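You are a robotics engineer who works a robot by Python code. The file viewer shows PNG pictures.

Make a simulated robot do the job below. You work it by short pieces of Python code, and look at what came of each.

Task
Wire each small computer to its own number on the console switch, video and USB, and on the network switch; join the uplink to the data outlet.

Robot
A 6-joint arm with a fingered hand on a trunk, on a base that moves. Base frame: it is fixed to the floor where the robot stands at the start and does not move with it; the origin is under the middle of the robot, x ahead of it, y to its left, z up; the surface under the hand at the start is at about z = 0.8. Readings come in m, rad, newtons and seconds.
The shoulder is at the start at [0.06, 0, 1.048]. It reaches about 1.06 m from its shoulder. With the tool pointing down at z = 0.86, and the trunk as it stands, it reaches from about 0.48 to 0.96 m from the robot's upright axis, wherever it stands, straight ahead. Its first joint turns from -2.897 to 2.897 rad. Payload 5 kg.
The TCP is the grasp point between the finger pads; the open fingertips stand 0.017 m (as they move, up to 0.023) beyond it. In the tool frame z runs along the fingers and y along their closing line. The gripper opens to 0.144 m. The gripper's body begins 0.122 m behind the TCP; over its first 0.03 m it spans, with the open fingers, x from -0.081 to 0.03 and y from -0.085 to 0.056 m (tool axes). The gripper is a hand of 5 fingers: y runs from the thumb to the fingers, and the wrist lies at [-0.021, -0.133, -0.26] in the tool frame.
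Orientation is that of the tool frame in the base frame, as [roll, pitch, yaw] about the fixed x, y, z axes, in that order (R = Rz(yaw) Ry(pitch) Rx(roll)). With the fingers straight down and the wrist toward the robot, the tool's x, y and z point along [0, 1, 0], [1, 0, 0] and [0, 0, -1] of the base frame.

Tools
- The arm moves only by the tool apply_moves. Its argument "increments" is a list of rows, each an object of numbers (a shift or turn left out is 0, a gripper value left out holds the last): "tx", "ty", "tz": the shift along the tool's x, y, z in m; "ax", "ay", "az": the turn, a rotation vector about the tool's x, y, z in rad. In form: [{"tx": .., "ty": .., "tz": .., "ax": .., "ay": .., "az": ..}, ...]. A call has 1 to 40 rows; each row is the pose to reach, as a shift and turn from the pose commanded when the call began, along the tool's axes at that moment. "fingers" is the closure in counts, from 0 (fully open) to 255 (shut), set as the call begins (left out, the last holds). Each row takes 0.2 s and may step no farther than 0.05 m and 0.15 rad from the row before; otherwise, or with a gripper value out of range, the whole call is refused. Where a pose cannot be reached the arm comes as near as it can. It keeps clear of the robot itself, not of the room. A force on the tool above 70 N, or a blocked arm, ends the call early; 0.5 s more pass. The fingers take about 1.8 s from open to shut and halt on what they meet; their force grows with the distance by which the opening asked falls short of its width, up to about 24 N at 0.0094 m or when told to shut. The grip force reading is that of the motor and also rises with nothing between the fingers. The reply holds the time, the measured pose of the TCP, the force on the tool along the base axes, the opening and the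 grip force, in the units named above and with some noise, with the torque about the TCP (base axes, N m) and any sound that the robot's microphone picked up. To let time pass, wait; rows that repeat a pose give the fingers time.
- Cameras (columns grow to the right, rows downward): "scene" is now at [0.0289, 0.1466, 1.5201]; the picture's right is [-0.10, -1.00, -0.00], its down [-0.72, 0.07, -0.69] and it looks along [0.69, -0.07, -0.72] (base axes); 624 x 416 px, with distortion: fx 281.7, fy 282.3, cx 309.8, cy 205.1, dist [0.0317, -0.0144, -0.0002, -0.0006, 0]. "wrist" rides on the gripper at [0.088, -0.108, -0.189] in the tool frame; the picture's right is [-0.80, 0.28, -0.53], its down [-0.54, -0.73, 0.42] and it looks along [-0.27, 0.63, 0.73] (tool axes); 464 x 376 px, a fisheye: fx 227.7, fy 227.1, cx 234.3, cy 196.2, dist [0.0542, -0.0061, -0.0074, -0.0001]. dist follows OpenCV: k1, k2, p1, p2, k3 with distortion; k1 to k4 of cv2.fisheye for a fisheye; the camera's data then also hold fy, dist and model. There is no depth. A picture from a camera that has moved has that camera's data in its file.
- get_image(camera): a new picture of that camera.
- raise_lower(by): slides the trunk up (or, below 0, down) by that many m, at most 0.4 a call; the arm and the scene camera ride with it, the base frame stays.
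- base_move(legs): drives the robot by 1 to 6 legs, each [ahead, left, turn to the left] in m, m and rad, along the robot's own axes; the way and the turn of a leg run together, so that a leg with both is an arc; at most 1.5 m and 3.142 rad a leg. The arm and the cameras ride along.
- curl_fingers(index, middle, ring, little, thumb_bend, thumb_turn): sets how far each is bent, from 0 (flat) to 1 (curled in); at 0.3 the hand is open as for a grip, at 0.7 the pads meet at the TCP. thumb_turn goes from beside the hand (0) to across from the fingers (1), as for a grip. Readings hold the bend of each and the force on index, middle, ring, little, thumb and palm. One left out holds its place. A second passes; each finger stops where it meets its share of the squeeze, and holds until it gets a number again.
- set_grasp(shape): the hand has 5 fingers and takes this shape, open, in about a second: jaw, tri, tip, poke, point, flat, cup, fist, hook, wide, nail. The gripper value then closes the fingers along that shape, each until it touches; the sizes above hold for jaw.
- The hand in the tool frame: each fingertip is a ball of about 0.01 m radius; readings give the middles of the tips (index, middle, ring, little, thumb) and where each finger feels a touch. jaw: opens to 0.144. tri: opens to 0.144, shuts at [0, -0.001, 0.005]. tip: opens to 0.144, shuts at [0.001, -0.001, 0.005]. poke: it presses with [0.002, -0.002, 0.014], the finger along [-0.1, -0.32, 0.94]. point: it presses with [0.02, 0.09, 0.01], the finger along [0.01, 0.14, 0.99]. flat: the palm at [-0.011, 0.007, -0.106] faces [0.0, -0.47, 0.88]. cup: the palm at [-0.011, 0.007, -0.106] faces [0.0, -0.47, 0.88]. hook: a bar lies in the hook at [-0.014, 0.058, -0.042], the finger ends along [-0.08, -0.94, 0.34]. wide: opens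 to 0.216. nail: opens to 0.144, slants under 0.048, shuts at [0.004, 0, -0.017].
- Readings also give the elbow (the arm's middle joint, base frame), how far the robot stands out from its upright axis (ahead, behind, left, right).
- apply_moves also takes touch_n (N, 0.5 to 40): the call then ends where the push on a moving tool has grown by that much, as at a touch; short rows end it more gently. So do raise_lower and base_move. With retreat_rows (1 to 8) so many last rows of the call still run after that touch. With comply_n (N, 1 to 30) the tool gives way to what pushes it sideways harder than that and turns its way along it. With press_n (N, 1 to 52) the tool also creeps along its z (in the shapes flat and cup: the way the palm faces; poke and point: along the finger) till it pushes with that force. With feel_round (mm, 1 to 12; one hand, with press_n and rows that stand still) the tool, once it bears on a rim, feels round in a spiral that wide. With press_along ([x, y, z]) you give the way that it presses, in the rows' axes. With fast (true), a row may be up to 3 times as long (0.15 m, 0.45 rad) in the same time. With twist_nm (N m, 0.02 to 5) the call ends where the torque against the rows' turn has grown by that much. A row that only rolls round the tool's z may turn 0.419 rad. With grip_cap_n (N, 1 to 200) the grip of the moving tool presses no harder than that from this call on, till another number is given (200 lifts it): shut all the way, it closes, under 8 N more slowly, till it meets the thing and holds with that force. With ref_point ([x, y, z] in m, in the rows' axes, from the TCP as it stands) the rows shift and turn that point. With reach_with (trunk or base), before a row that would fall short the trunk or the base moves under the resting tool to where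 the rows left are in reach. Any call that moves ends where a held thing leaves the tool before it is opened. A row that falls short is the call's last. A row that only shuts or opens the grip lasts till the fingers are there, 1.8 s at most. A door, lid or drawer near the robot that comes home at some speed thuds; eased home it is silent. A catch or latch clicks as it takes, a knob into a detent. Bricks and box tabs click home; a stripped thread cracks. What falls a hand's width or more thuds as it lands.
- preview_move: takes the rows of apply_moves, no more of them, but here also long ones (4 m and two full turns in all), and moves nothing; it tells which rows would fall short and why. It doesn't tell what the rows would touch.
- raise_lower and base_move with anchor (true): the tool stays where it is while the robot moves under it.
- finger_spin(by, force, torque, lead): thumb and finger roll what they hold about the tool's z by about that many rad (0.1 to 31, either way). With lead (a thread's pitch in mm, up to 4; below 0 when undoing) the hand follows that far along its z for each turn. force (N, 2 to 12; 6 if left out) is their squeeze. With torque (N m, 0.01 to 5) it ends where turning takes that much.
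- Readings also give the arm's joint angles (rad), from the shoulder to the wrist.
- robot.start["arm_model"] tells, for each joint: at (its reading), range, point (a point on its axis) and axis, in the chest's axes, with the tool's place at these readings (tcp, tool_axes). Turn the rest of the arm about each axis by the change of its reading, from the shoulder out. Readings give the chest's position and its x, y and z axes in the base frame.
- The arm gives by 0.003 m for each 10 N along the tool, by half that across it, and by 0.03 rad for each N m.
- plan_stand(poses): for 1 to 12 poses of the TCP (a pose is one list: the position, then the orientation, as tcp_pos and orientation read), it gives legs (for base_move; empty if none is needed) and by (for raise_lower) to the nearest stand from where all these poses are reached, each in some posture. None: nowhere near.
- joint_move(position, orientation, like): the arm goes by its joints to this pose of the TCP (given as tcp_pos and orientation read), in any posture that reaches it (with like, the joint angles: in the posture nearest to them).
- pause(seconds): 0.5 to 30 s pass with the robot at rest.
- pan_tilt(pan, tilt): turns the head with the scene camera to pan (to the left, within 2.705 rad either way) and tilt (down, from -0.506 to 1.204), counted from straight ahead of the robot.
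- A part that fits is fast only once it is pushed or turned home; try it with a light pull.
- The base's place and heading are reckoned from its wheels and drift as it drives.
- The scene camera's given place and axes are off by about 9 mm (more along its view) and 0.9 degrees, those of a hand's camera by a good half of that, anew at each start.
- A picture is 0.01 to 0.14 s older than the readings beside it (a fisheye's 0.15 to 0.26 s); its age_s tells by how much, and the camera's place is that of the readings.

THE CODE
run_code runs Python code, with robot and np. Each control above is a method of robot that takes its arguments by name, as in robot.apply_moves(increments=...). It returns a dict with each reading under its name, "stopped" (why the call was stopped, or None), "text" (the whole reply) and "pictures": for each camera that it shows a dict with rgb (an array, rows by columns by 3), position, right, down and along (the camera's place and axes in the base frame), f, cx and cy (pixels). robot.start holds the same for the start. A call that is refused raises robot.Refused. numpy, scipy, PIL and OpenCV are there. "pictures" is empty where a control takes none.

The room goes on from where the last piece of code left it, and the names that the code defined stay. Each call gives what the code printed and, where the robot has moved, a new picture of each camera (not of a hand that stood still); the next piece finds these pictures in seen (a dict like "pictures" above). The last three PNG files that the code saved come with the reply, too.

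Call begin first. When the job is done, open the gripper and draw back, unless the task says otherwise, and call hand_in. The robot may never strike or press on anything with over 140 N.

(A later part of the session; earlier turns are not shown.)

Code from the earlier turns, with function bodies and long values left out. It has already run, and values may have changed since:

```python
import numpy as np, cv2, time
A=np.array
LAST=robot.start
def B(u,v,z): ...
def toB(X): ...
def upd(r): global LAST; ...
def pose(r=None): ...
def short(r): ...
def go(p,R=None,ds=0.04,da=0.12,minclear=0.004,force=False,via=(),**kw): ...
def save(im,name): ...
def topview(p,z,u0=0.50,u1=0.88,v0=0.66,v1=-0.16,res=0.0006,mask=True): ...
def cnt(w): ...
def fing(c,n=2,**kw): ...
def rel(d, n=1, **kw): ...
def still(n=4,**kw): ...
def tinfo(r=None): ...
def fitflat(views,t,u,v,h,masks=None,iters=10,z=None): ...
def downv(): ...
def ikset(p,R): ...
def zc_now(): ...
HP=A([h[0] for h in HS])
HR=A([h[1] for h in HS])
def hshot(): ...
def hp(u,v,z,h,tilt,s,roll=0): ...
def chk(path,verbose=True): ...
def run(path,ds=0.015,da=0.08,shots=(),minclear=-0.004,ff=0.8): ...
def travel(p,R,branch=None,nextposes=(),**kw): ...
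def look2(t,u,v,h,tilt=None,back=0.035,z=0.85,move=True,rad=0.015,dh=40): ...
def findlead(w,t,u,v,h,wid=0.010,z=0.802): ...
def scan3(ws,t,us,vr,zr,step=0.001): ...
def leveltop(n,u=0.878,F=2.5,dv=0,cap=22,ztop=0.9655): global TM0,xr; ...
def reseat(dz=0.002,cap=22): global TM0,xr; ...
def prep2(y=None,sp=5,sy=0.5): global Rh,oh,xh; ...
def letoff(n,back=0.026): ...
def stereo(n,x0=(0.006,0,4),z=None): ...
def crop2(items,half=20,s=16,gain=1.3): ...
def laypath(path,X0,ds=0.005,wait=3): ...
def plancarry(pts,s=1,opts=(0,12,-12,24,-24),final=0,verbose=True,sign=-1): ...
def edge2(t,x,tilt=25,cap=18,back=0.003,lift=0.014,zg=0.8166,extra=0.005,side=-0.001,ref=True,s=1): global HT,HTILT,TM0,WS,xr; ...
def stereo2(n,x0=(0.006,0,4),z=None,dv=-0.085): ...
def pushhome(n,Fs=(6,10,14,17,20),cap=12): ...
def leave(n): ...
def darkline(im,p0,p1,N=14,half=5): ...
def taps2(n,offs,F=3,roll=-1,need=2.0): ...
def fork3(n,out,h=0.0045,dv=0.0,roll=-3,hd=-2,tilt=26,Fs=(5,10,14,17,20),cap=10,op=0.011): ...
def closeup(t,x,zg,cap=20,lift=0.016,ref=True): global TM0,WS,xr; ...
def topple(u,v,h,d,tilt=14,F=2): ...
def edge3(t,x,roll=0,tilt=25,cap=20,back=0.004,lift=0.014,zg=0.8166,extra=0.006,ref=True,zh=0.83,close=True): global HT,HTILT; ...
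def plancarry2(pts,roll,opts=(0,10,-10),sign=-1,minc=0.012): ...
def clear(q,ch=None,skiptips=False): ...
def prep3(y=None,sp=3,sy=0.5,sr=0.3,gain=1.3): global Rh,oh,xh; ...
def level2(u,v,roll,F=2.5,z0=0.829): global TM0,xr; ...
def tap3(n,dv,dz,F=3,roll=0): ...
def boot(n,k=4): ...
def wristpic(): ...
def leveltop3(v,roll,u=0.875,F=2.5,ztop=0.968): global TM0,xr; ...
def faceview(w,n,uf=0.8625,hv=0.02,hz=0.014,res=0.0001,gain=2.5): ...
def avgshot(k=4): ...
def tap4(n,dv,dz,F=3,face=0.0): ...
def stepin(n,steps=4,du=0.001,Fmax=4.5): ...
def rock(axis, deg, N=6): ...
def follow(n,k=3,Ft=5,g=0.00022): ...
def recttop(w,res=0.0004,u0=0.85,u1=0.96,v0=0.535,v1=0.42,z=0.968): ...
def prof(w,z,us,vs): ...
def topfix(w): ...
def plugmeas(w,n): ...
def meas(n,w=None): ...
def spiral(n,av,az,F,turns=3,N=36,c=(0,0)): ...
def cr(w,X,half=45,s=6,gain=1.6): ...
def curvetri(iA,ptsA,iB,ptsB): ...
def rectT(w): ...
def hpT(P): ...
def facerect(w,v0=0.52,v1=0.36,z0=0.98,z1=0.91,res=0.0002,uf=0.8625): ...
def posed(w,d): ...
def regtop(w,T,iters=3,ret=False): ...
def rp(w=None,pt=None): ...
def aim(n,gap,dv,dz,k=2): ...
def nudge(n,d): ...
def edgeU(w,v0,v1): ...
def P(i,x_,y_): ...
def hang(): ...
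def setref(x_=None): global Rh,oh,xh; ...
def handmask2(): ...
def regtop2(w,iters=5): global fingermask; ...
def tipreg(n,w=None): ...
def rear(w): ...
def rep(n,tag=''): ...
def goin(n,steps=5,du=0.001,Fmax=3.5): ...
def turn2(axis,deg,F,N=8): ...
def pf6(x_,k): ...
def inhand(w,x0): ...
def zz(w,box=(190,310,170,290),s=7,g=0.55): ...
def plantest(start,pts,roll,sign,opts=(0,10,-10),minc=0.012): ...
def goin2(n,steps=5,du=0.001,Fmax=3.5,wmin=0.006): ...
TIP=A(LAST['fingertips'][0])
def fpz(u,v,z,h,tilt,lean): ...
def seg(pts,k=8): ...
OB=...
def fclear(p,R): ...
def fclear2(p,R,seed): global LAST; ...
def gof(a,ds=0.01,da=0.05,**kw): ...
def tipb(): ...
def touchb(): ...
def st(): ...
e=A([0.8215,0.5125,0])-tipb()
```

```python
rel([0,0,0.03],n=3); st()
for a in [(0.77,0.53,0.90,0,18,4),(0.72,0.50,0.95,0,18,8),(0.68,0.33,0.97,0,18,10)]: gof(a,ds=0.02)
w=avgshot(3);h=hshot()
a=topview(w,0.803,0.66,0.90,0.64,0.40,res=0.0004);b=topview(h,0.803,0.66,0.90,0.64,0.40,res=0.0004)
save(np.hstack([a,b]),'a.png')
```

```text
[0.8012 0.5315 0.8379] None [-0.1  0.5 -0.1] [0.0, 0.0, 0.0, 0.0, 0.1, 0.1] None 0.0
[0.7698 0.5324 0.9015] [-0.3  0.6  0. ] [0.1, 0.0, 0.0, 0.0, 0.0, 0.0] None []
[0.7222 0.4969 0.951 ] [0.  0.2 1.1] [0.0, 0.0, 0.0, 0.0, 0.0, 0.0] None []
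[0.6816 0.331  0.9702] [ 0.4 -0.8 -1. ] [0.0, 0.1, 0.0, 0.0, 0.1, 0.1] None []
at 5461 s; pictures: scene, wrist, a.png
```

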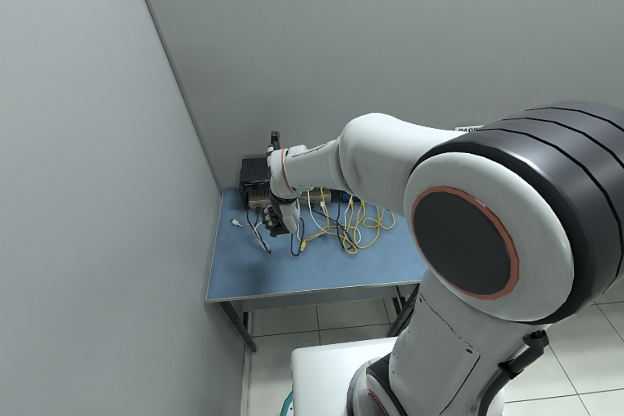

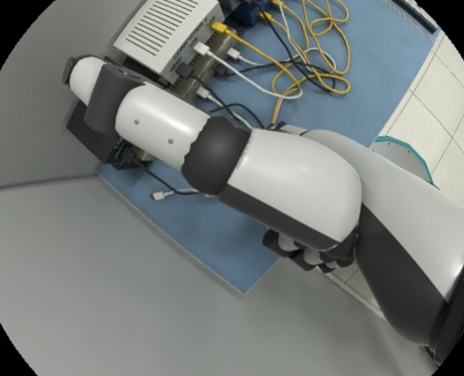

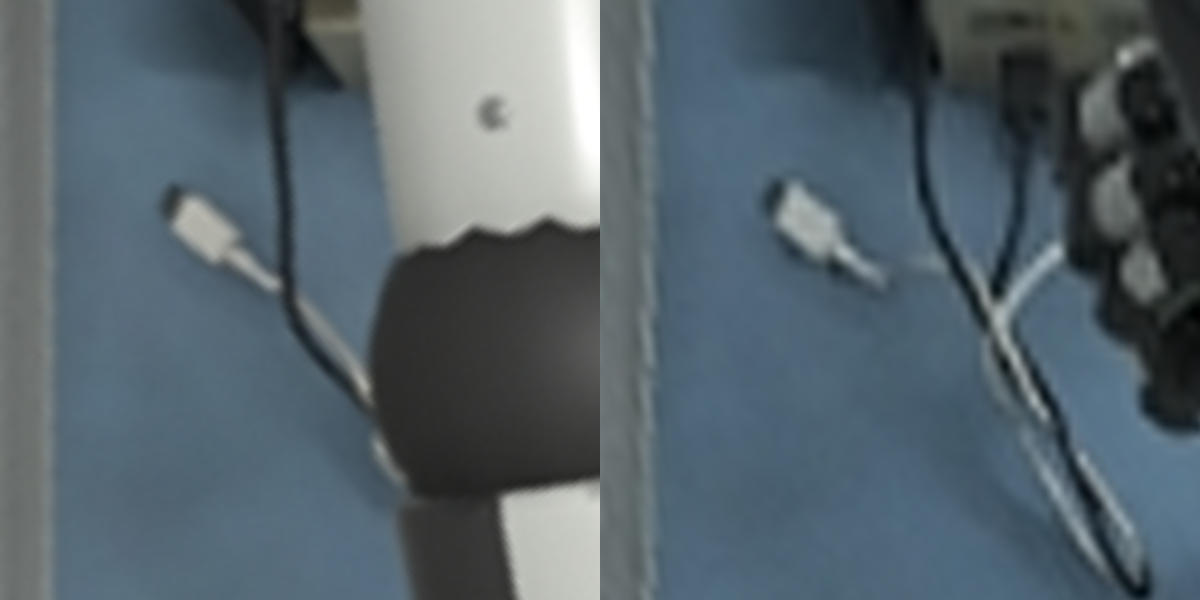

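```python
xp_,(o3,R3)=fitflat([w],'U',0.81,0.558,45); print(xp_)
SN=np.vstack([np.c_[HP,HR][3:],[[xx,0.045,-0.045,0.012] for xx in (-0.018,-0.04,-0.06)],[[xx,0.0,-0.075,0.012] for xx in (-0.015,-0.038,-0.055)]])
def nclear(p,R):
    P_=toB(p+SN[:,:3]@R.T);o={k:round(1000*((np.linalg.norm(P_[:,None]-X[None],axis=2).min(1)-SN[:,3]).min()-r_)) for k,(X,r_) in OB.items() if k!='K1V'}
    o['wall']=round(1000*(0.637-P_[:,1]-SN[:,3]).min())
    d=np.maximum(A([0.8625,-1,0])-P_,P_-A([2,0.53,0.968]));o['rack']=round(1000*(np.linalg.norm(np.maximum(d,0),axis=1)-SN[:,3]).min())
    return o
for (u,v,hh) in [(0.72,0.555,60),(0.70,0.555,60),(0.70,0.555,90),(0.72,0.555,90),(0.70,0.55,110),(0.70,0.545,135),(0.74,0.56,100)]:
    for s_,tl in ((-1,11),(-1,20),(1,12),(1,25)):
        p,R=hp(u,v,0.815,hh,tl,s_,0);print((u,v,hh),s_,tl,nclear(p,R),[(np.round(q[4:],1).tolist(),round(clear(q,skiptips=True)[0],3)) for q in ikset(p,R)])
```

```text
[ 0.8083  0.558  50.0074]
(0.72, 0.555, 60) -1 11 {'P1V': 29, 'strand': 4, 'low': 23, 'arch': 10, 'wall': -2, 'rack': 44} [([-2.0, -1.6, 1.1], 0.007), ([0.2, 1.6, -3.0], 0.007)]
(0.72, 0.555, 60) -1 20 {'P1V': 32, 'strand': -2, 'low': 17, 'arch': 5, 'wall': 4, 'rack': 56} [([-2.0, -1.4, 0.8], 0.02)]
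(0.72, 0.555, 60) 1 12 {'P1V': 85, 'strand': 0, 'low': -5, 'arch': -4, 'wall': -43, 'rack': 89} [([2.0, -0.7, -0.4], -0.043), ([-1.5, 0.7, 2.3], -0.043)]
(0.72, 0.555, 60) 1 25 {'P1V': 90, 'strand': 1, 'low': 1, 'arch': 6, 'wall': -5, 'rack': 94} [([1.4, -0.6, 0.2], -0.005)]
(0.7, 0.555, 60) -1 11 {'P1V': 46, 'strand': 12, 'low': 21, 'arch': 14, 'wall': -2, 'rack': 64} [([-2.0, -1.5, 1.0], 0.007), ([0.2, 1.5, -3.0], 0.007)]
(0.7, 0.555, 60) -1 20 {'P1V': 50, 'strand': 7, 'low': 15, 'arch': 10, 'wall': 4, 'rack': 76} [([-2.0, -1.4, 0.7], 0.02)]
(0.7, 0.555, 60) 1 12 {'P1V': 102, 'strand': 17, 'low': 7, 'arch': 5, 'wall': -43, 'rack': 109} [([2.0, -0.7, -0.4], -0.043), ([-1.5, 0.7, 2.4], -0.043)]
(0.7, 0.555, 60) 1 25 {'P1V': 107, 'strand': 18, 'low': 9, 'arch': 11, 'wall': -5, 'rack': 114} [([1.4, -0.6, 0.3], -0.005)]
(0.7, 0.555, 90) -1 11 {'P1V': 24, 'strand': 26, 'low': 46, 'arch': 36, 'wall': 13, 'rack': 25} [([-2.0, -2.1, 1.1], 0.014), ([-0.3, 2.1, 2.8], 0.014)]
(0.7, 0.555, 90) -1 20 {'P1V': 34, 'strand': 20, 'low': 40, 'arch': 30, 'wall': 20, 'rack': 24} [([-2.0, -1.9, 0.8], 0.025), ([-0.1, 1.9, 2.7], 0.025)]
(0.7, 0.555, 90) 1 12 {'P1V': 93, 'strand': -8, 'low': -6, 'arch': 3, 'wall': 5, 'rack': 100} [([1.1, -0.4, -0.2], 0.005), ([-2.3, 0.4, 2.8], 0.005)]
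(0.7, 0.555, 90) 1 25 {'P1V': 94, 'strand': 2, 'low': 3, 'arch': 4, 'wall': 48, 'rack': 99} [([0.3, -0.5, 0.7], 0.032)]
(0.72, 0.555, 90) -1 11 {'P1V': 17, 'strand': 24, 'low': 50, 'arch': 35, 'wall': 13, 'rack': 4} []
(0.72, 0.555, 90) -1 20 {'P1V': 21, 'strand': 14, 'low': 44, 'arch': 28, 'wall': 20, 'rack': 4} [([-1.9, -2.1, 0.9], 0.005), ([-0.2, 2.1, 2.7], 0.005)]
(0.72, 0.555, 90) 1 12 {'P1V': 75, 'strand': 3, 'low': -6, 'arch': -6, 'wall': 5, 'rack': 80} [([1.1, -0.3, -0.3], 0.005), ([-2.2, 0.3, 2.7], 0.005)]
(0.72, 0.555, 90) 1 25 {'P1V': 78, 'strand': 3, 'low': -1, 'arch': -1, 'wall': 48, 'rack': 79} [([0.2, -0.4, 0.7], 0.032)]
(0.7, 0.55, 110) -1 11 {'P1V': -4, 'strand': 3, 'low': 61, 'arch': 51, 'wall': 22, 'rack': -9} []
(0.7, 0.55, 110) -1 20 {'P1V': -11, 'strand': -2, 'low': 55, 'arch': 45, 'wall': 41, 'rack': -16} []
(0.7, 0.55, 110) 1 12 {'P1V': 70, 'strand': 1, 'low': 8, 'arch': 1, 'wall': 50, 'rack': 85} [([-0.1, -0.3, 0.5], 0.035)]
(0.7, 0.55, 110) 1 25 {'P1V': 78, 'strand': -8, 'low': 5, 'arch': -5, 'wall': 66, 'rack': 84} [([-0.6, -0.5, 1.2], 0.032), ([2.3, 0.5, -2.2], 0.032)]
(0.7, 0.545, 135) -1 11 {'P1V': 28, 'strand': 37, 'low': 55, 'arch': 53, 'wall': 4, 'rack': -20} []
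(0.7, 0.545, 135) -1 20 {'P1V': 7, 'strand': 23, 'low': 48, 'arch': 46, 'wall': 21, 'rack': -30} []
(0.7, 0.545, 135) 1 12 {'P1V': 49, 'strand': -1, 'low': 19, 'arch': 8, 'wall': 48, 'rack': 67} [([-1.3, -0.4, 1.4], 0.035), ([1.6, 0.4, -2.0], 0.035)]
(0.7, 0.545, 135) 1 25 {'P1V': 41, 'strand': -7, 'low': 2, 'arch': -6, 'wall': 53, 'rack': 57} [([-1.4, -0.7, 1.7], 0.032), ([1.4, 0.7, -1.8], 0.032)]
(0.74, 0.56, 100) -1 11 {'P1V': 0, 'strand': 15, 'low': 68, 'arch': 53, 'wall': 12, 'rack': -30} []
(0.74, 0.56, 100) -1 20 {'P1V': 4, 'strand': 18, 'low': 59, 'arch': 47, 'wall': 23, 'rack': -30} []
(0.74, 0.56, 100) 1 12 {'P1V': 47, 'strand': -21, 'low': 12, 'arch': 2, 'wall': 20, 'rack': 54} [([0.6, -0.2, -0.1], 0.02), ([-2.6, 0.2, 3.0], 0.02)]
(0.74, 0.56, 100) 1 25 {'P1V': 59, 'strand': -12, 'low': -1, 'arch': -11, 'wall': 62, 'rack': 54} [([-0.3, -0.4, 1.0], 0.032), ([2.6, 0.4, -2.3], 0.032)]
at 5461 s; pictures: none, as the robot has not moved
```

```python
for a in [(0.838,0.548,0.83,0,18,1),(0.775,0.551,0.813,0,15,0)]: print(fclear(*fpz(*a)))
for a in [(0.72,0.50,0.95,0,18,8),(0.77,0.535,0.91,0,18,3),(0.82,0.548,0.86,0,18,1),(0.838,0.548,0.835,0,18,1)]: gof(a,ds=0.015)
r=gof((0.838,0.548,0.8135,0,18,1),ds=0.004,touch_n=1.5); still(3); st()
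r=gof((0.805,0.550,0.8135,0,17,0.5),ds=0.004); st()
r=gof((0.775,0.551,0.8135,0,15,0),ds=0.004); st()
rel([0.006,0,0.005],n=2); rel([0,0,0.03],n=3)
def lookplug():
    for a in [(0.73,0.53,0.93,0,18,4),(0.66,0.33,0.97,0,18,10)]: gof(a,ds=0.025)
    w=avgshot(3);h=hshot()
    save(np.hstack([topview(k_,0.803,0.62,0.88,0.64,0.38,res=0.0004) for k_ in (w,h)]),'a.png');return w,h
w,h=lookplug()
```

```text
{'P1V': 49, 'strand': 42, 'K1V': 53, 'low': 60, 'arch': 61, 'wall': 20, 'table': 37, 'rack': 25, 'arm': 77, 'e': np.float64(0.0), 'q': array([0.44, 0.45, 1.46])}
{'P1V': 94, 'strand': 50, 'K1V': 82, 'low': 57, 'arch': 44, 'wall': 19, 'table': 20, 'rack': 49, 'arm': 78, 'e': np.float64(0.0), 'q': array([0.62, 0.4 , 1.36])}
[0.7176 0.4995 0.9501] [0.4 0.9 0.7] [0.0, 0.0, 0.0, 0.0, 0.1, 0.0] None []
[0.7714 0.5339 0.9107] [-0.  -0.2 -0.4] [0.0, 0.1, 0.1, 0.0, 0.0, 0.1] None []
[0.8191 0.5495 0.8582] [-0.2  0.4 -0.4] [0.0, 0.1, 0.1, 0.0, 0.0, 0.0] None []
[0.8395 0.5493 0.8359] [ 0.1 -0.2  0.1] [0.1, 0.1, 0.0, 0.0, 0.0, 0.1] None []
[0.8357 0.5459 0.8151] [0.6 0.4 0.7] [0.1, 0.1, 0.0, 0.0, 0.1, 0.1] None []
[0.8351 0.5457 0.8156] None [ 0.4 -0.   0.3] [0.0, 0.0, 0.0, 0.1, 0.0, 0.0] None 0.0
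[0.8056 0.5496 0.8141] [0.2 0.7 0.1] [0.2, 0.1, 0.1, 0.1, 0.1, 0.0] None []
[0.8056 0.5496 0.8141] None [0.2 0.7 0.1] [0.2, 0.1, 0.1, 0.1, 0.1, 0.0] None 0.0
[0.7754 0.5516 0.8141] [ 0.3 -0.   0.5] [0.1, 0.0, 0.0, 0.0, 0.0, 0.0] None []
[0.7754 0.5516 0.8141] None [ 0.3 -0.   0.5] [0.1, 0.0, 0.0, 0.0, 0.0, 0.0] None 0.0
[0.7305 0.53   0.9322] [-0.6 -0.3 -0.6] [0.1, 0.0, 0.0, 0.0, 0.1, 0.0] None []
[0.6574 0.3295 0.9699] [0.1 1.1 0.3] [0.1, 0.0, 0.0, 0.0, 0.1, 0.0] None []
at 5482 s; pictures: scene, wrist, a.png
```

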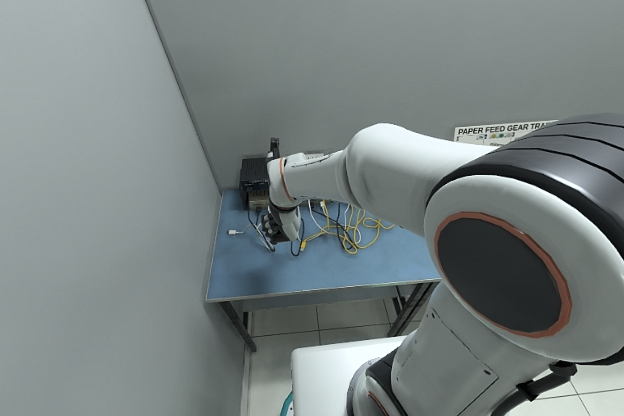

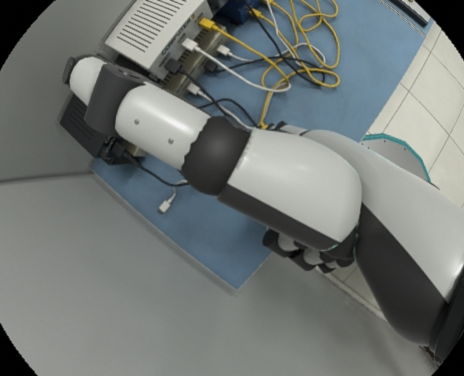

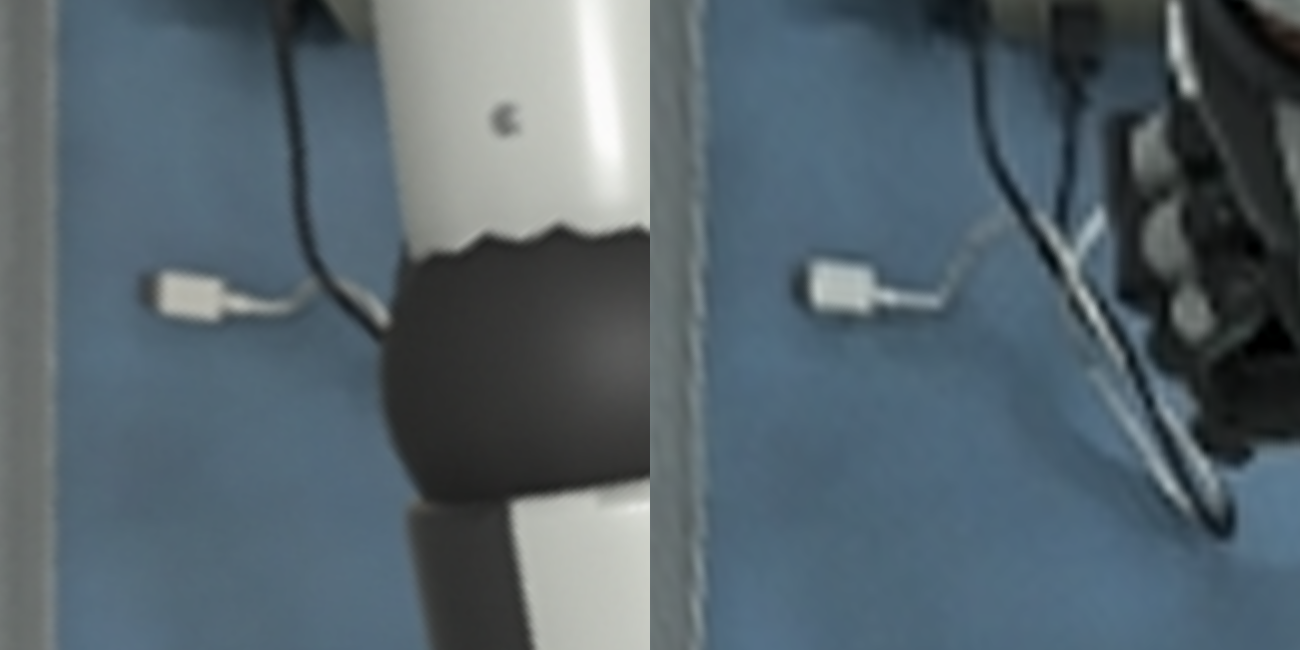

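```python
for a in [(0.72,0.50,0.95,0,18,8),(0.76,0.54,0.90,0,18,2),(0.788,0.547,0.835,0,15,0)]: gof(a,ds=0.02)
r=gof((0.788,0.547,0.812,0,15,0),ds=0.004,touch_n=1.5); still(3); st()
r=gof((0.755,0.546,0.8125,0,14,0),ds=0.004); st()
r=gof((0.725,0.541,0.8125,0,12,0),ds=0.004); st()
r=gof((0.700,0.536,0.8125,0,11,0),ds=0.004); st()
rel([0.006,0,0.005],n=2); rel([0,0,0.05],n=3)
w,h=lookplug()
```

```text
[0.7217 0.5008 0.9488] [-0.2 -0.9  0.1] [0.0, 0.1, 0.0, 0.0, 0.0, 0.0] None []
[0.7579 0.5415 0.9016] [-0.6  0.3  0.1] [0.0, 0.1, 0.1, 0.0, 0.0, 0.0] None []
[0.7891 0.5471 0.8362] [-0.6  0.2  0.2] [0.0, 0.1, 0.0, 0.0, 0.0, 0.0] None []
[0.7881 0.5457 0.8124] [ 0.4  0.5 -0.5] [0.0, 0.0, 0.0, 0.0, 0.0, 0.0] None []
[0.7882 0.5458 0.8124] None [-0.1  0.  -0.1] [0.1, 0.0, 0.0, 0.0, 0.0, 0.0] None 0.0
[0.7536 0.5451 0.8146] [-0.1 -0.1  0.1] [0.2, 0.0, 0.0, 0.0, 0.0, 0.0] None []
[0.7536 0.5451 0.8146] None [-0.1 -0.1  0.1] [0.2, 0.0, 0.0, 0.0, 0.0, 0.0] None 0.0
[0.7262 0.5422 0.8107] [ 0.6 -0.2  0.9] [0.8, 0.0, 0.1, 0.0, 0.0, 0.0] None []
[0.7262 0.5422 0.8107] [0.7215 0.539  0.8014] [ 0.6 -0.2  0.9] [0.8, 0.0, 0.1, 0.0, 0.0, 0.0] None 0.0
[0.6991 0.5373 0.8142] [-0.2  0.1  0.6] [0.1, 0.1, 0.1, 0.0, 0.0, 0.0] None []
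[0.6991 0.5373 0.8142] None [-0.2  0.1  0.6] [0.1, 0.1, 0.1, 0.0, 0.0, 0.0] None 0.0
[0.7268 0.5292 0.9294] [-0.6 -0.7  0.1] [0.0, 0.0, 0.0, 0.1, 0.0, 0.0] None []
[0.6609 0.3286 0.9713] [ 0.5 -0.3  0.5] [0.0, 0.0, 0.0, 0.1, 0.0, 0.1] None []
at 5503 s; pictures: scene, wrist, a.png
```

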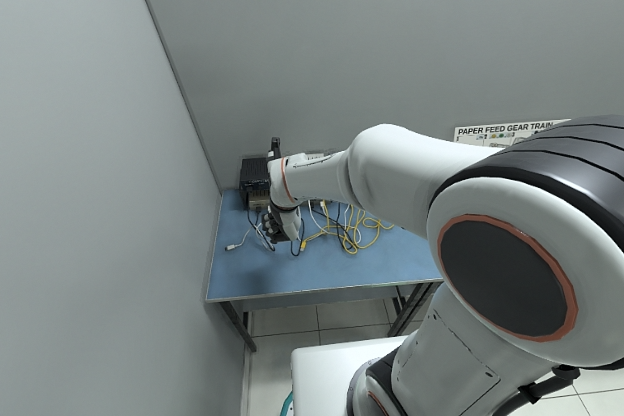

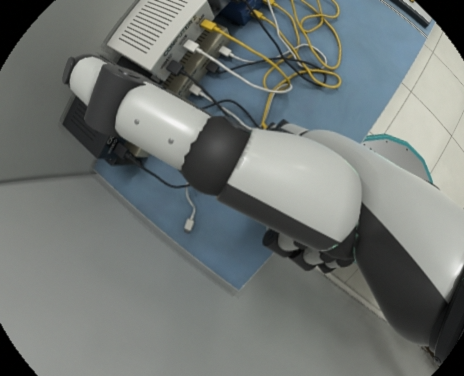

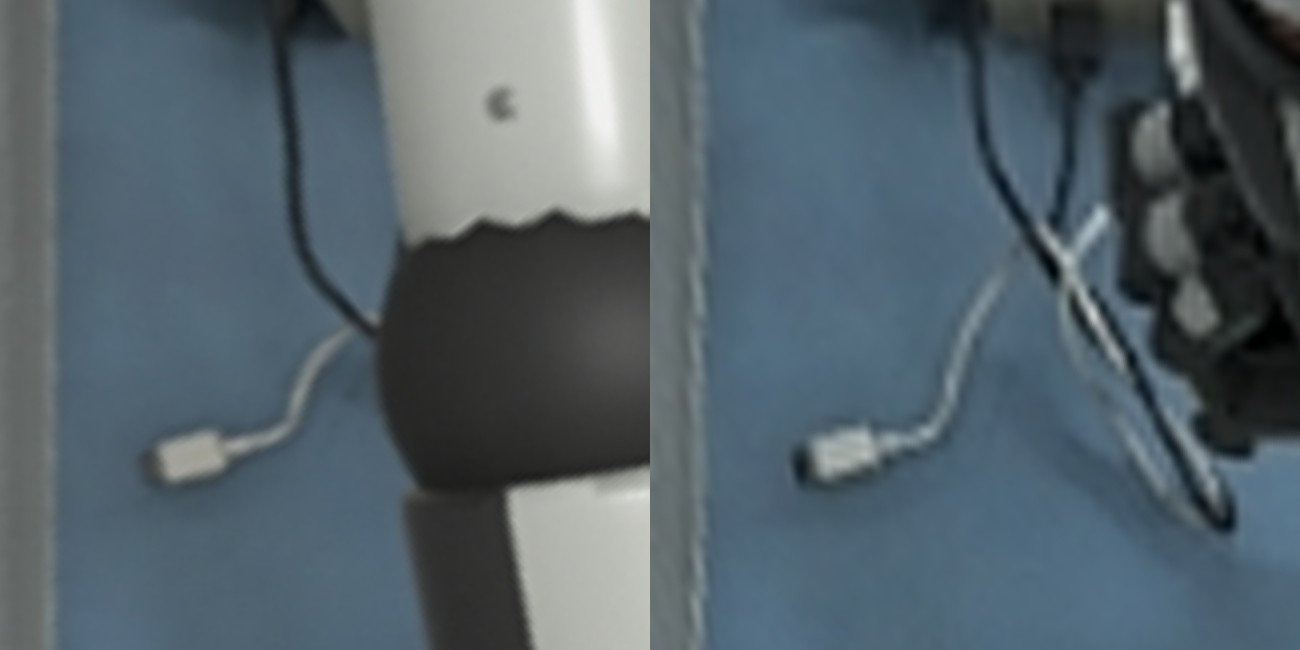

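```python
for a in [(0.72,0.50,0.95,0,18,8),(0.735,0.54,0.90,0,15,2),(0.728,0.548,0.835,0,13,0)]: gof(a,ds=0.02)
r=gof((0.728,0.548,0.8115,0,13,0),ds=0.004,touch_n=1.5); still(3); st()
r=gof((0.705,0.549,0.8115,0,12,0),ds=0.003); st()
r=gof((0.688,0.550,0.8115,0,11,0),ds=0.003); st()
rel([0.006,0,0.005],n=2); rel([0,0,0.05],n=3)
w,h=lookplug()
```

```text
[0.7205 0.5008 0.9515] [ 0.1 -0.8 -0.2] [0.0, 0.0, 0.0, 0.0, 0.0, 0.0] None []
[0.7349 0.5406 0.8998] [-1.2  0.1  0.2] [0.0, 0.1, 0.0, 0.1, 0.0, 0.1] None []
[0.7272 0.5484 0.8368] [-1.3 -0.1  0. ] [0.1, 0.0, 0.0, 0.0, 0.1, 0.0] None []
STOP stopped in row 7: the force on the tool changed by as much as was asked; the commanded pose now lies on the row's line, as far along as the tool got
[0.7255 0.5487 0.812 ] [ 0.1 -0.2  1.2] [1.1, 0.1, 0.0, 0.0, 0.0, 0.1] stopped in row 7: the force on the tool changed by as much as was asked; the commanded pose now lies on the row's line, as far along as the tool got []
[0.7263 0.5515 0.8114] [0.7238 0.5468 0.8005] [-0.   0.   0.9] [1.2, 0.0, 0.0, 0.1, 0.0, 0.0] None 0.02
[0.704  0.5496 0.8111] [0.2 0.3 1.4] [0.7, 0.0, 0.0, 0.0, 0.0, 0.1] None []
[0.704  0.5496 0.8111] [0.6981 0.5516 0.8058] [0.2 0.3 1.4] [0.7, 0.0, 0.0, 0.0, 0.0, 0.1] None 0.0
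[0.69   0.5486 0.815 ] [0.2 0.1 0.8] [0.6, 0.0, 0.0, 0.1, 0.0, 0.0] None []
[0.69   0.5486 0.815 ] [0.6855 0.5506 0.8076] [0.2 0.1 0.8] [0.6, 0.0, 0.0, 0.1, 0.0, 0.0] None 0.0
[0.7313 0.529  0.9312] [-0.1  0.3 -0.8] [0.1, 0.0, 0.0, 0.0, 0.0, 0.0] None []
[0.6568 0.3294 0.9691] [ 0.4 -0.5  0.2] [0.1, 0.0, 0.0, 0.1, 0.0, 0.1] None []
at 5522 s; pictures: scene, wrist, a.png
```

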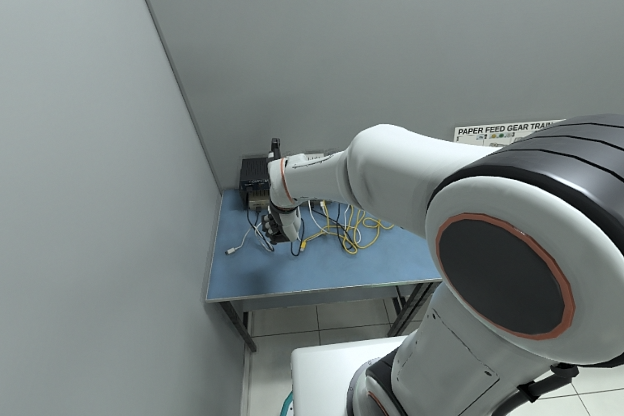

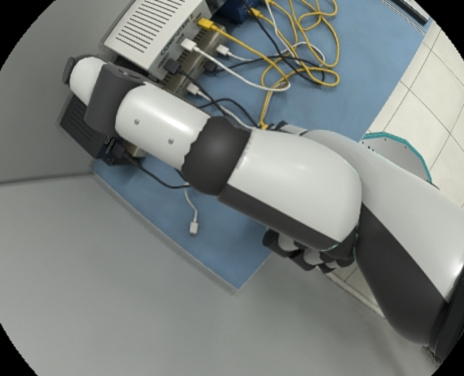

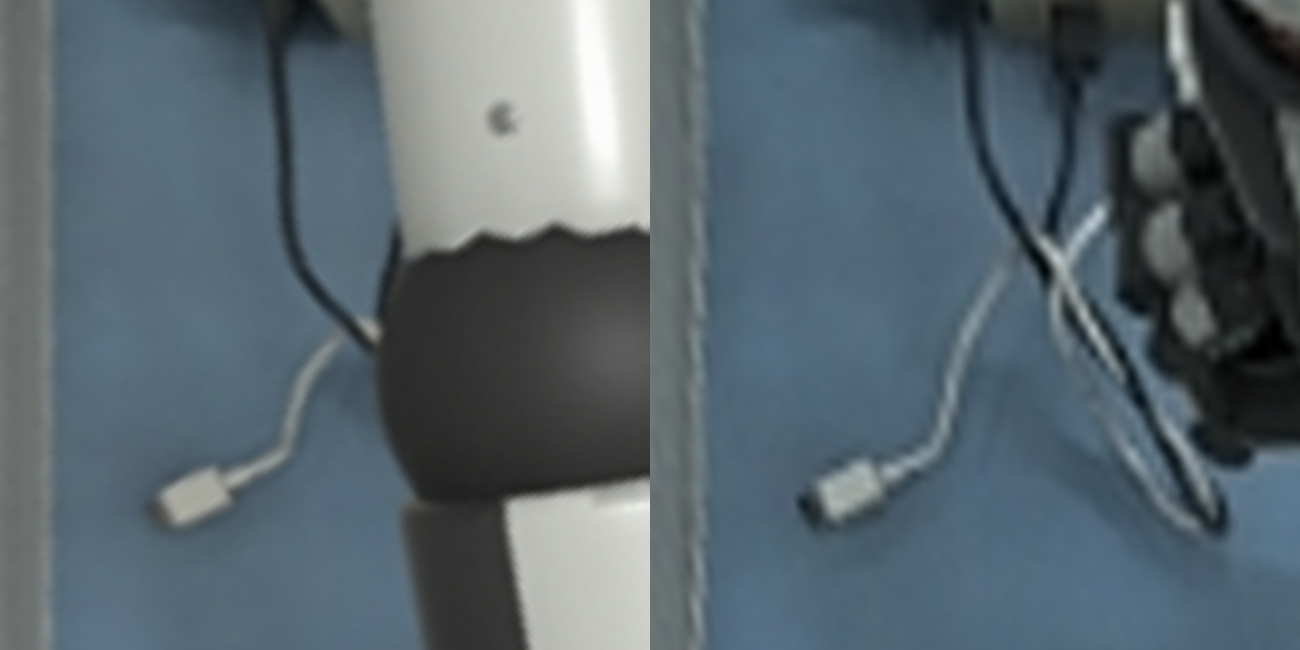

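```python
xp_,(o3,R3)=fitflat([w],'U',0.682,0.561,116); print(xp_)
r=upd(robot.set_grasp(shape='nail')); print(r['bend'],r['fingertips'])
for i in range(6):
    r=upd(robot.pause(seconds=2)); print(r['bend'],r['fingertips'][4],r['width'])
    if r['bend'][5]>0.97: break
for tl in (12,18,25):
    p,R=hp(xp_[0],xp_[1],0.815,xp_[2],tl,1,0);print(tl,nclear(p,R),[(np.round(q[4:],1).tolist(),round(clear(q,skiptips=True)[0],3)) for q in ikset(p,R)])
for a in [(0.61,0.53,70),(0.61,0.52,50),(0.62,0.52,30)]:
  for s_,tl in ((1,25),(-1,11)):
    p,R=hp(a[0],a[1],0.815,a[2],tl,s_,0);print(a,s_,nclear(p,R),[(np.round(q[4:],1).tolist(),round(clear(q,skiptips=True)[0],3)) for q in ikset(p,R)])
```

```text
[  0.6811   0.5596 118.0531]
[0.32, 0.93, 0.95, 0.96, 0.21, 0.95] [[-0.0003, 0.0763, 0.0051], [-0.0129, -0.0043, -0.0667], [-0.0347, -0.0107, -0.0791], [-0.0507, -0.0125, -0.0877], [0.0047, -0.0824, 0.0033]]
[0.31, 0.93, 0.95, 0.96, 0.33, 0.98] [-0.0001, -0.0817, 0.0035] 0.134
12 {'P1V': 81, 'strand': 13, 'low': 26, 'arch': 21, 'wall': 47, 'rack': 98} [([-0.5, -0.3, 0.8], 0.035), ([2.5, 0.3, -2.5], 0.035)]
18 {'P1V': 81, 'strand': 4, 'low': 22, 'arch': 10, 'wall': 49, 'rack': 97} [([-0.7, -0.4, 1.1], 0.034), ([2.3, 0.4, -2.3], 0.034)]
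25 {'P1V': 84, 'strand': -6, 'low': 10, 'arch': -3, 'wall': 51, 'rack': 94} [([-0.8, -0.5, 1.3], 0.032), ([2.0, 0.5, -2.1], 0.032)]
(0.61, 0.53, 70) 1 {'P1V': 181, 'strand': 81, 'low': 40, 'arch': 65, 'wall': 36, 'rack': 197} [([1.0, -0.7, 0.6], 0.032), ([-2.5, 0.7, -2.9], 0.032)]
(0.61, 0.53, 70) -1 {'P1V': 121, 'strand': 64, 'low': 50, 'arch': 50, 'wall': 26, 'rack': 148} [([-2.1, -1.4, 0.8], 0.033)]
(0.61, 0.52, 50) 1 {'P1V': 193, 'strand': 91, 'low': 53, 'arch': 70, 'wall': 15, 'rack': 211} [([1.6, -0.8, 0.5], 0.015)]
(0.61, 0.52, 50) -1 {'P1V': 132, 'strand': 74, 'low': 40, 'arch': 52, 'wall': 32, 'rack': 160} [([-2.0, -1.1, 0.8], 0.035), ([0.5, 1.1, -3.0], 0.035)]
(0.62, 0.52, 30) 1 {'P1V': 200, 'strand': 94, 'low': 51, 'arch': 71, 'wall': -8, 'rack': 214} [([2.2, -1.0, 0.4], -0.008), ([-1.5, 1.0, 3.0], -0.008)]
(0.62, 0.52, 30) -1 {'P1V': 140, 'strand': 83, 'low': 38, 'arch': 58, 'wall': 38, 'rack': 168} [([-1.8, -0.9, 0.8], 0.035), ([0.8, 0.9, -2.8], 0.035)]
at 5525 s; pictures: scene, wrist
```

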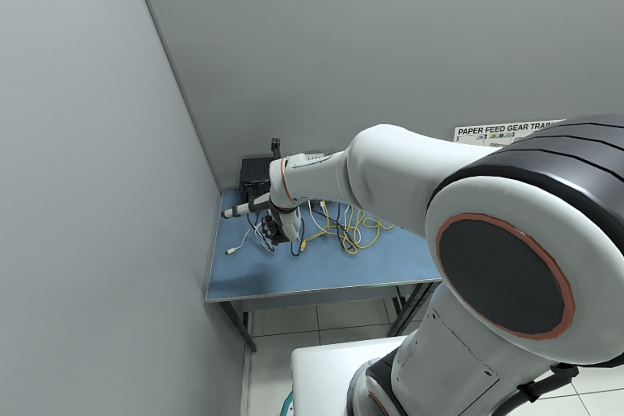

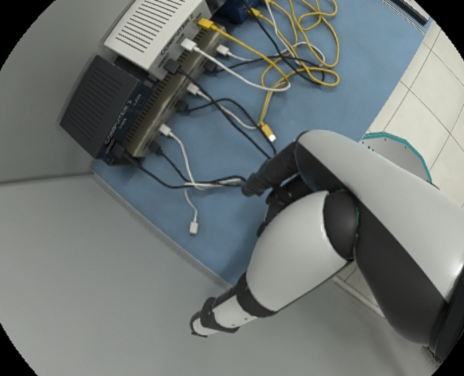

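```python
fing(cnt(0.030),n=8,grip_cap_n=200); print(short(LAST),tinfo())
p0,R0=pose(); go(p0+B(0,-0.2,0.02),R0)
r=travel(*hp(0.66,0.22,1.03,112,18,1,0),branch=-1); print(short(r),np.round(LAST['joint angles'],2))
go(*hp(0.675,0.53,0.95,118,18,1,0))
go(*hp(0.688,0.545,0.865,118,16,1,0),ds=0.015)
HTILT=16
x,im,w=look2('U',0.681,0.5596,118,move=False); save(im,'a.png')
```

```text
B[0.6153 0.4416 1.0455] F[-0.3  0.1  0.2] w0.0286 ff0.1 st=None  ff[0.1, 0.0, 0.0, 0.0, 0.0, 0.1] tipI[0.0031, 0.0243, -0.016] tipT[0.0026, -0.0265, -0.0179] touchINone touchTNone
jmove B[0.6598 0.2219 1.0134] F[-0.7 -1.  -0.2] w0.0286 ff0.0 st=None  [0.239, 0.15, 0.0, 2.229, -1.824, -0.761, 1.95]
B[0.6589 0.2215 1.0127] F[-0.2  0.7 -0.3] w0.0286 ff0.1 st=None  [ 0.24  0.15  0.    2.23 -1.82 -0.76  1.94]
plug [  0.6812   0.5606 114.5743] coarse [  0.682   0.561 118.   ] 0.72
at 5543 s; pictures: scene, wrist, a.png
```

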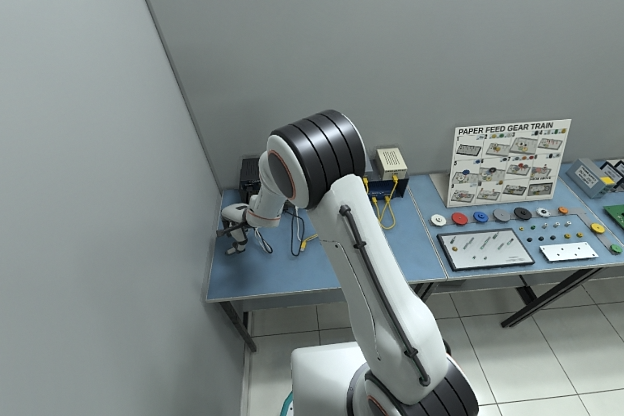

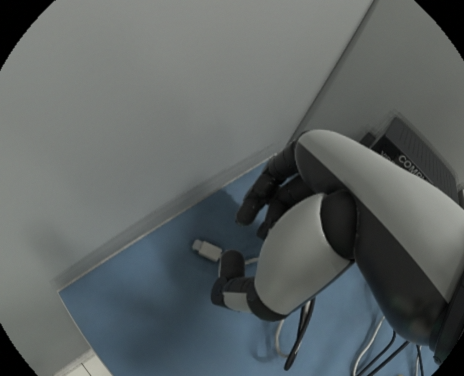

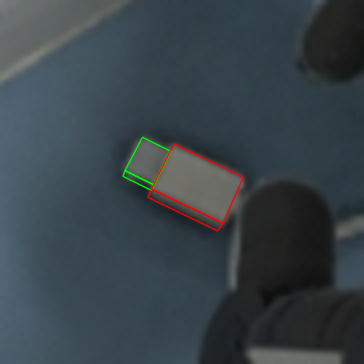

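```python
im=edge3('U',x,roll=0,tilt=16,back=0.002,extra=0.005,zg=0.8135,lift=0.010); save(im,'a.png')
```

```text
down zc 0.8130 0.021 [-0.2, 0.22, 0.01] ff[0.0, 0.0, 0.0, 0.0, 0.0, 0.0] tipI[0.0035, 0.0208, -0.0151] tipT[0.0032, -0.0227, -0.0174] touchINone touchTNone
zc 0.8130 ff[0.0, 0.0, 0.0, 0.0, 0.0, 0.0] tipI[0.0035, 0.0208, -0.0151] tipT[0.0032, -0.0227, -0.0174] touchINone touchTNone
shut zc 0.8151 B[0.6823 0.5606 0.7978] F[ 0.5 -1.3  4.3] w0.0075 ff20.5 st=None  ff[17.3, 0.0, 0.1, 0.1, 18.3, 0.1] tipI[0.0046, 0.0141, -0.0152] tipT[0.0035, -0.0169, -0.017] touchI[-0.0006, 0.007, -0.0067] touchT[0.0009, -0.0091, -0.0083]
up B[0.6808 0.56   0.8074] F[ 0.4  0.5 -0.3] w0.0061 ff8.5 st=None  ff[9.6, 0.0, 0.0, 0.0, 9.9, 0.0] tipI[0.0038, 0.0141, -0.0139] tipT[0.0031, -0.0175, -0.0166] touchI[-0.0008, 0.0074, -0.0069] touchT[-0.0006, -0.0097, -0.0066]
flatref [ 0.0022 -0.0013 -0.0063  6.6926  0.3108 -0.1552]
at 5556 s; pictures: scene, wrist, a.png
```

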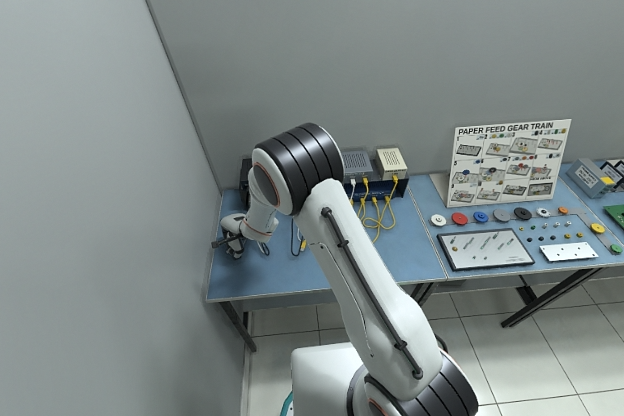

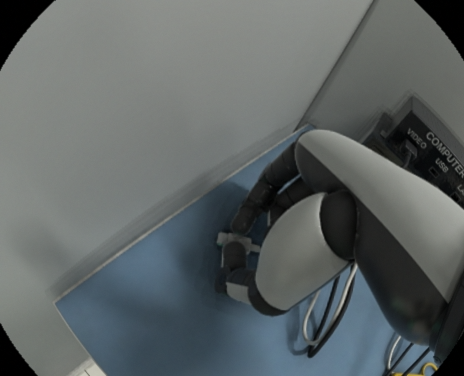

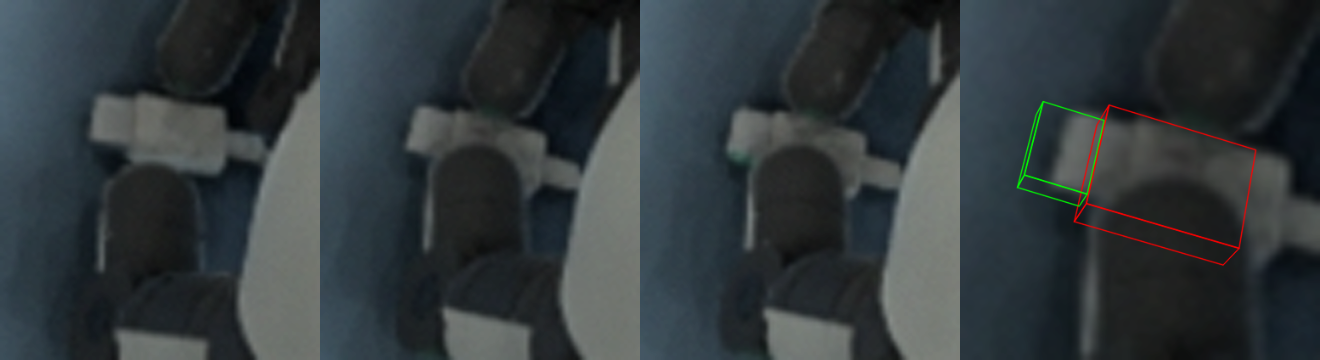

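```python
path=[hp(0.66,0.548,0.824,110,17,1,0),hp(0.635,0.535,0.824,95,19,1,0),hp(0.615,0.525,0.824,78,20,1,0)]
if chk(path): run(path,ds=0.006,da=0.04,shots=(0,2))
```

```text
True [-0.77  0.68  0.    2.2   0.96 -0.6   0.41] (0.03941689677004004, 'lwall', 8) 0.28 every row is in reach

0 B[0.6597 0.5503 0.8057] F[ 0.3 -0.   0. ] w0.0061 ff8.6 st=None  9.5 []
1 B[0.6343 0.5382 0.8069] F[-0.   0.1 -0.1] w0.0064 ff9.3 st=None  10.0 []
2 B[0.6159 0.5261 0.8063] F[0.4 0.4 0.1] w0.0056 ff8.9 st=None  9.7 []
at 5562 s; pictures: scene, wrist, a.png
```

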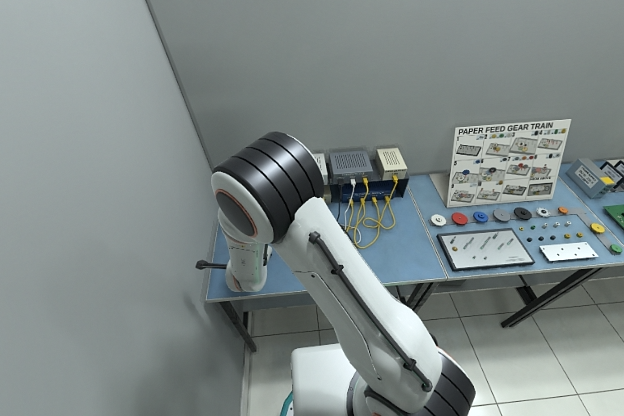

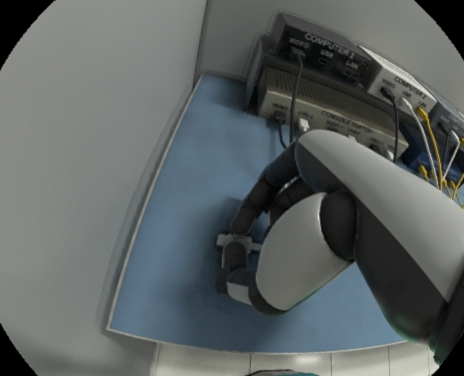

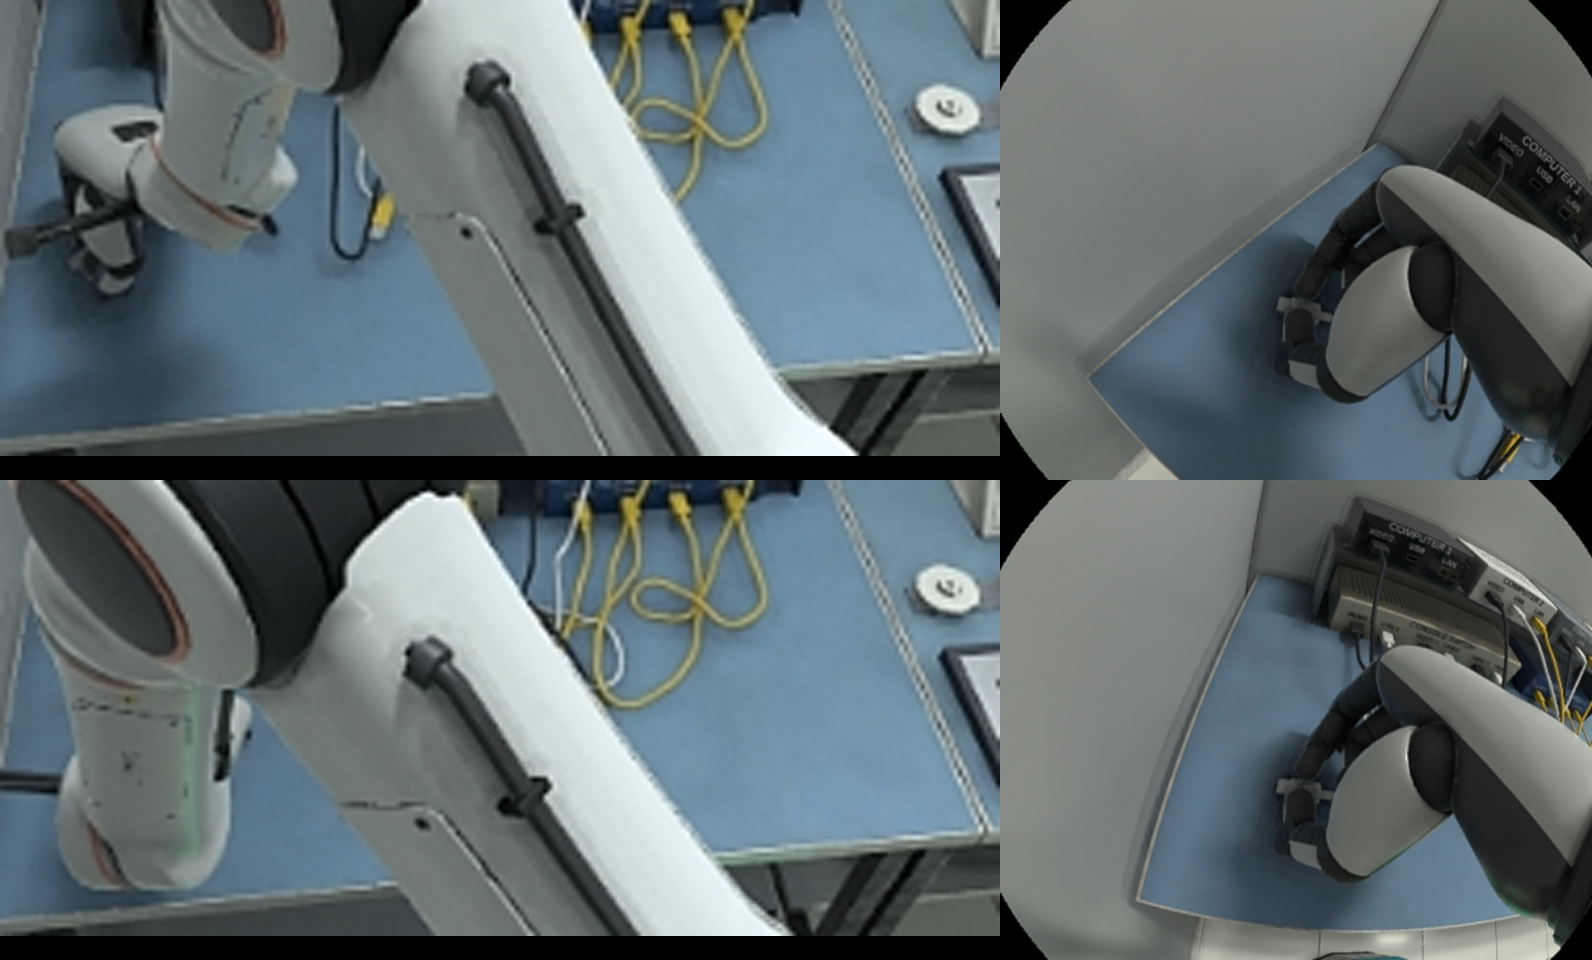

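```python
path=[hp(0.605,0.515,0.824,64,21,1,0),hp(0.615,0.513,0.823,58,20,1,0)]
if chk(path):
    run(path,ds=0.006,da=0.04)
    r=rel([0,0,0.8145-zc_now()],n=5,touch_n=1.5); r=still(3); print(short(r),zc_now())
    fing(cnt(0.018),n=5,grip_cap_n=200); rel([0,0,0.03],n=5); rel([0.0,-0.03,0.02],n=3)
    x,im,w=look2('U',0.615,0.513,62,move=False); save(im,'a.png')
```

```text
True [-0.87  0.71  0.    2.13  1.57 -0.71  0.26] (0.019320618035234022, 'lwall', 8) 0.13 every row is in reach

0 B[0.6066 0.5178 0.8071] F[1.5 0.4 0.5] w0.0053 ff9.2 st=None  10.6 []
1 B[0.6171 0.5158 0.8064] F[ 0.9 -0.2 -0.8] w0.0049 ff9.5 st=None  11.1 []
B[0.6165 0.5157 0.8017] F[0.7 0.7 1. ] w0.0050 ff12.2 st=None  0.8188769223734925
plug [  0.6171   0.5048 114.7994] coarse [  0.618   0.507 102.   ] 0.45
at 5572 s; pictures: scene, wrist, a.png
```

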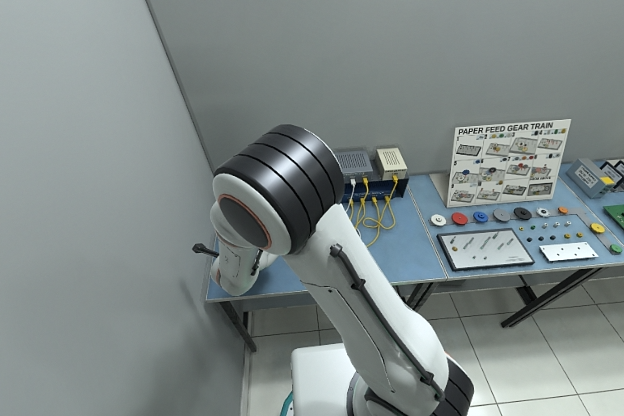

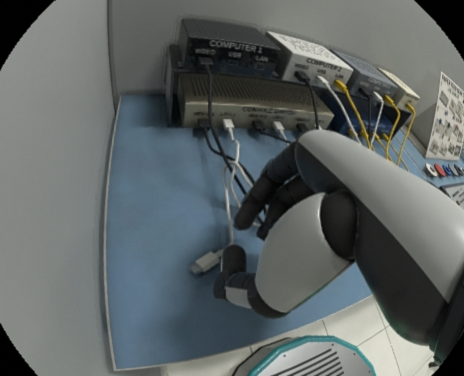

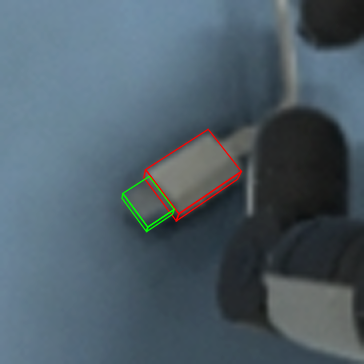

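```python
for hh in (95,105,115):
  for tl in (11,18):
    p,R=hp(0.617,0.505,0.815,hh,tl,-1,0);print(hh,tl,nclear(p,R),[(np.round(q,2).tolist(),round(clear(q,skiptips=True)[0],3)) for q in ikset(p,R)])
print(robot.start['arm_model'][5]['range'] if isinstance(robot.start['arm_model'],list) else [j['range'] for j in robot.start['arm_model']['joints']])
rel([0,0,0.06],n=3); go(*hp(0.62,0.40,0.93,100,20,1,0)); w=avgshot(3); h=hshot()
save(np.hstack([topview(k_,0.803,0.55,0.88,0.62,0.32,res=0.0005) for k_ in (w,h)]),'a.png')
```

```text
95 11 {'P1V': 99, 'strand': 50, 'low': 42, 'arch': 40, 'wall': 66, 'rack': 98} [([-0.5, 1.09, 0.0, 1.23, -2.23, -1.66, 0.68], 0.035), ([-0.5, 1.09, 0.0, 1.23, -0.09, 1.66, 2.81], 0.035)]
95 18 {'P1V': 105, 'strand': 48, 'low': 38, 'arch': 36, 'wall': 72, 'rack': 96} [([-0.46, 1.07, 0.0, 1.29, -2.17, -1.63, 0.52], 0.033), ([-0.46, 1.07, 0.0, 1.29, 0.0, 1.63, 2.69], 0.033)]
105 11 {'P1V': 73, 'strand': 54, 'low': 50, 'arch': 47, 'wall': 67, 'rack': 81} [([-0.53, 1.12, 0.0, 1.17, -2.27, -1.76, 0.63], 0.035), ([-0.53, 1.12, 0.0, 1.17, -0.22, 1.76, 2.68], 0.035)]
105 18 {'P1V': 77, 'strand': 51, 'low': 45, 'arch': 42, 'wall': 82, 'rack': 77} [([-0.49, 1.11, 0.0, 1.21, -2.21, -1.74, 0.49], 0.033), ([-0.49, 1.11, 0.0, 1.21, -0.13, 1.74, 2.57], 0.033)]
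115 11 {'P1V': 52, 'strand': 40, 'low': 58, 'arch': 55, 'wall': 62, 'rack': 69} [([-0.57, 1.14, 0.0, 1.12, -2.32, -1.83, 0.56], 0.035), ([-0.57, 1.14, 0.0, 1.12, -0.33, 1.83, 2.55], 0.035)]
115 18 {'P1V': 49, 'strand': 38, 'low': 53, 'arch': 50, 'wall': 79, 'rack': 61} [([-0.52, 1.14, 0.0, 1.13, -2.25, -1.83, 0.45], 0.033), ([-0.52, 1.14, 0.0, 1.14, -0.26, 1.83, 2.44], 0.033)]
Traceback (most recent call last):
  File "code661", line 4, in <module>
    print(robot.start['arm_model'][5]['range'] if isinstance(robot.start['arm_model'],list) else [j['range'] for j in robot.start['arm_model']['joints']])
                                                                                                                      ~~~~~~~~~~~~~~~~~~~~~~~~^^^^^^^^^^
KeyError: 'joints'
at 5572 s; pictures: none, as the robot has not moved
```

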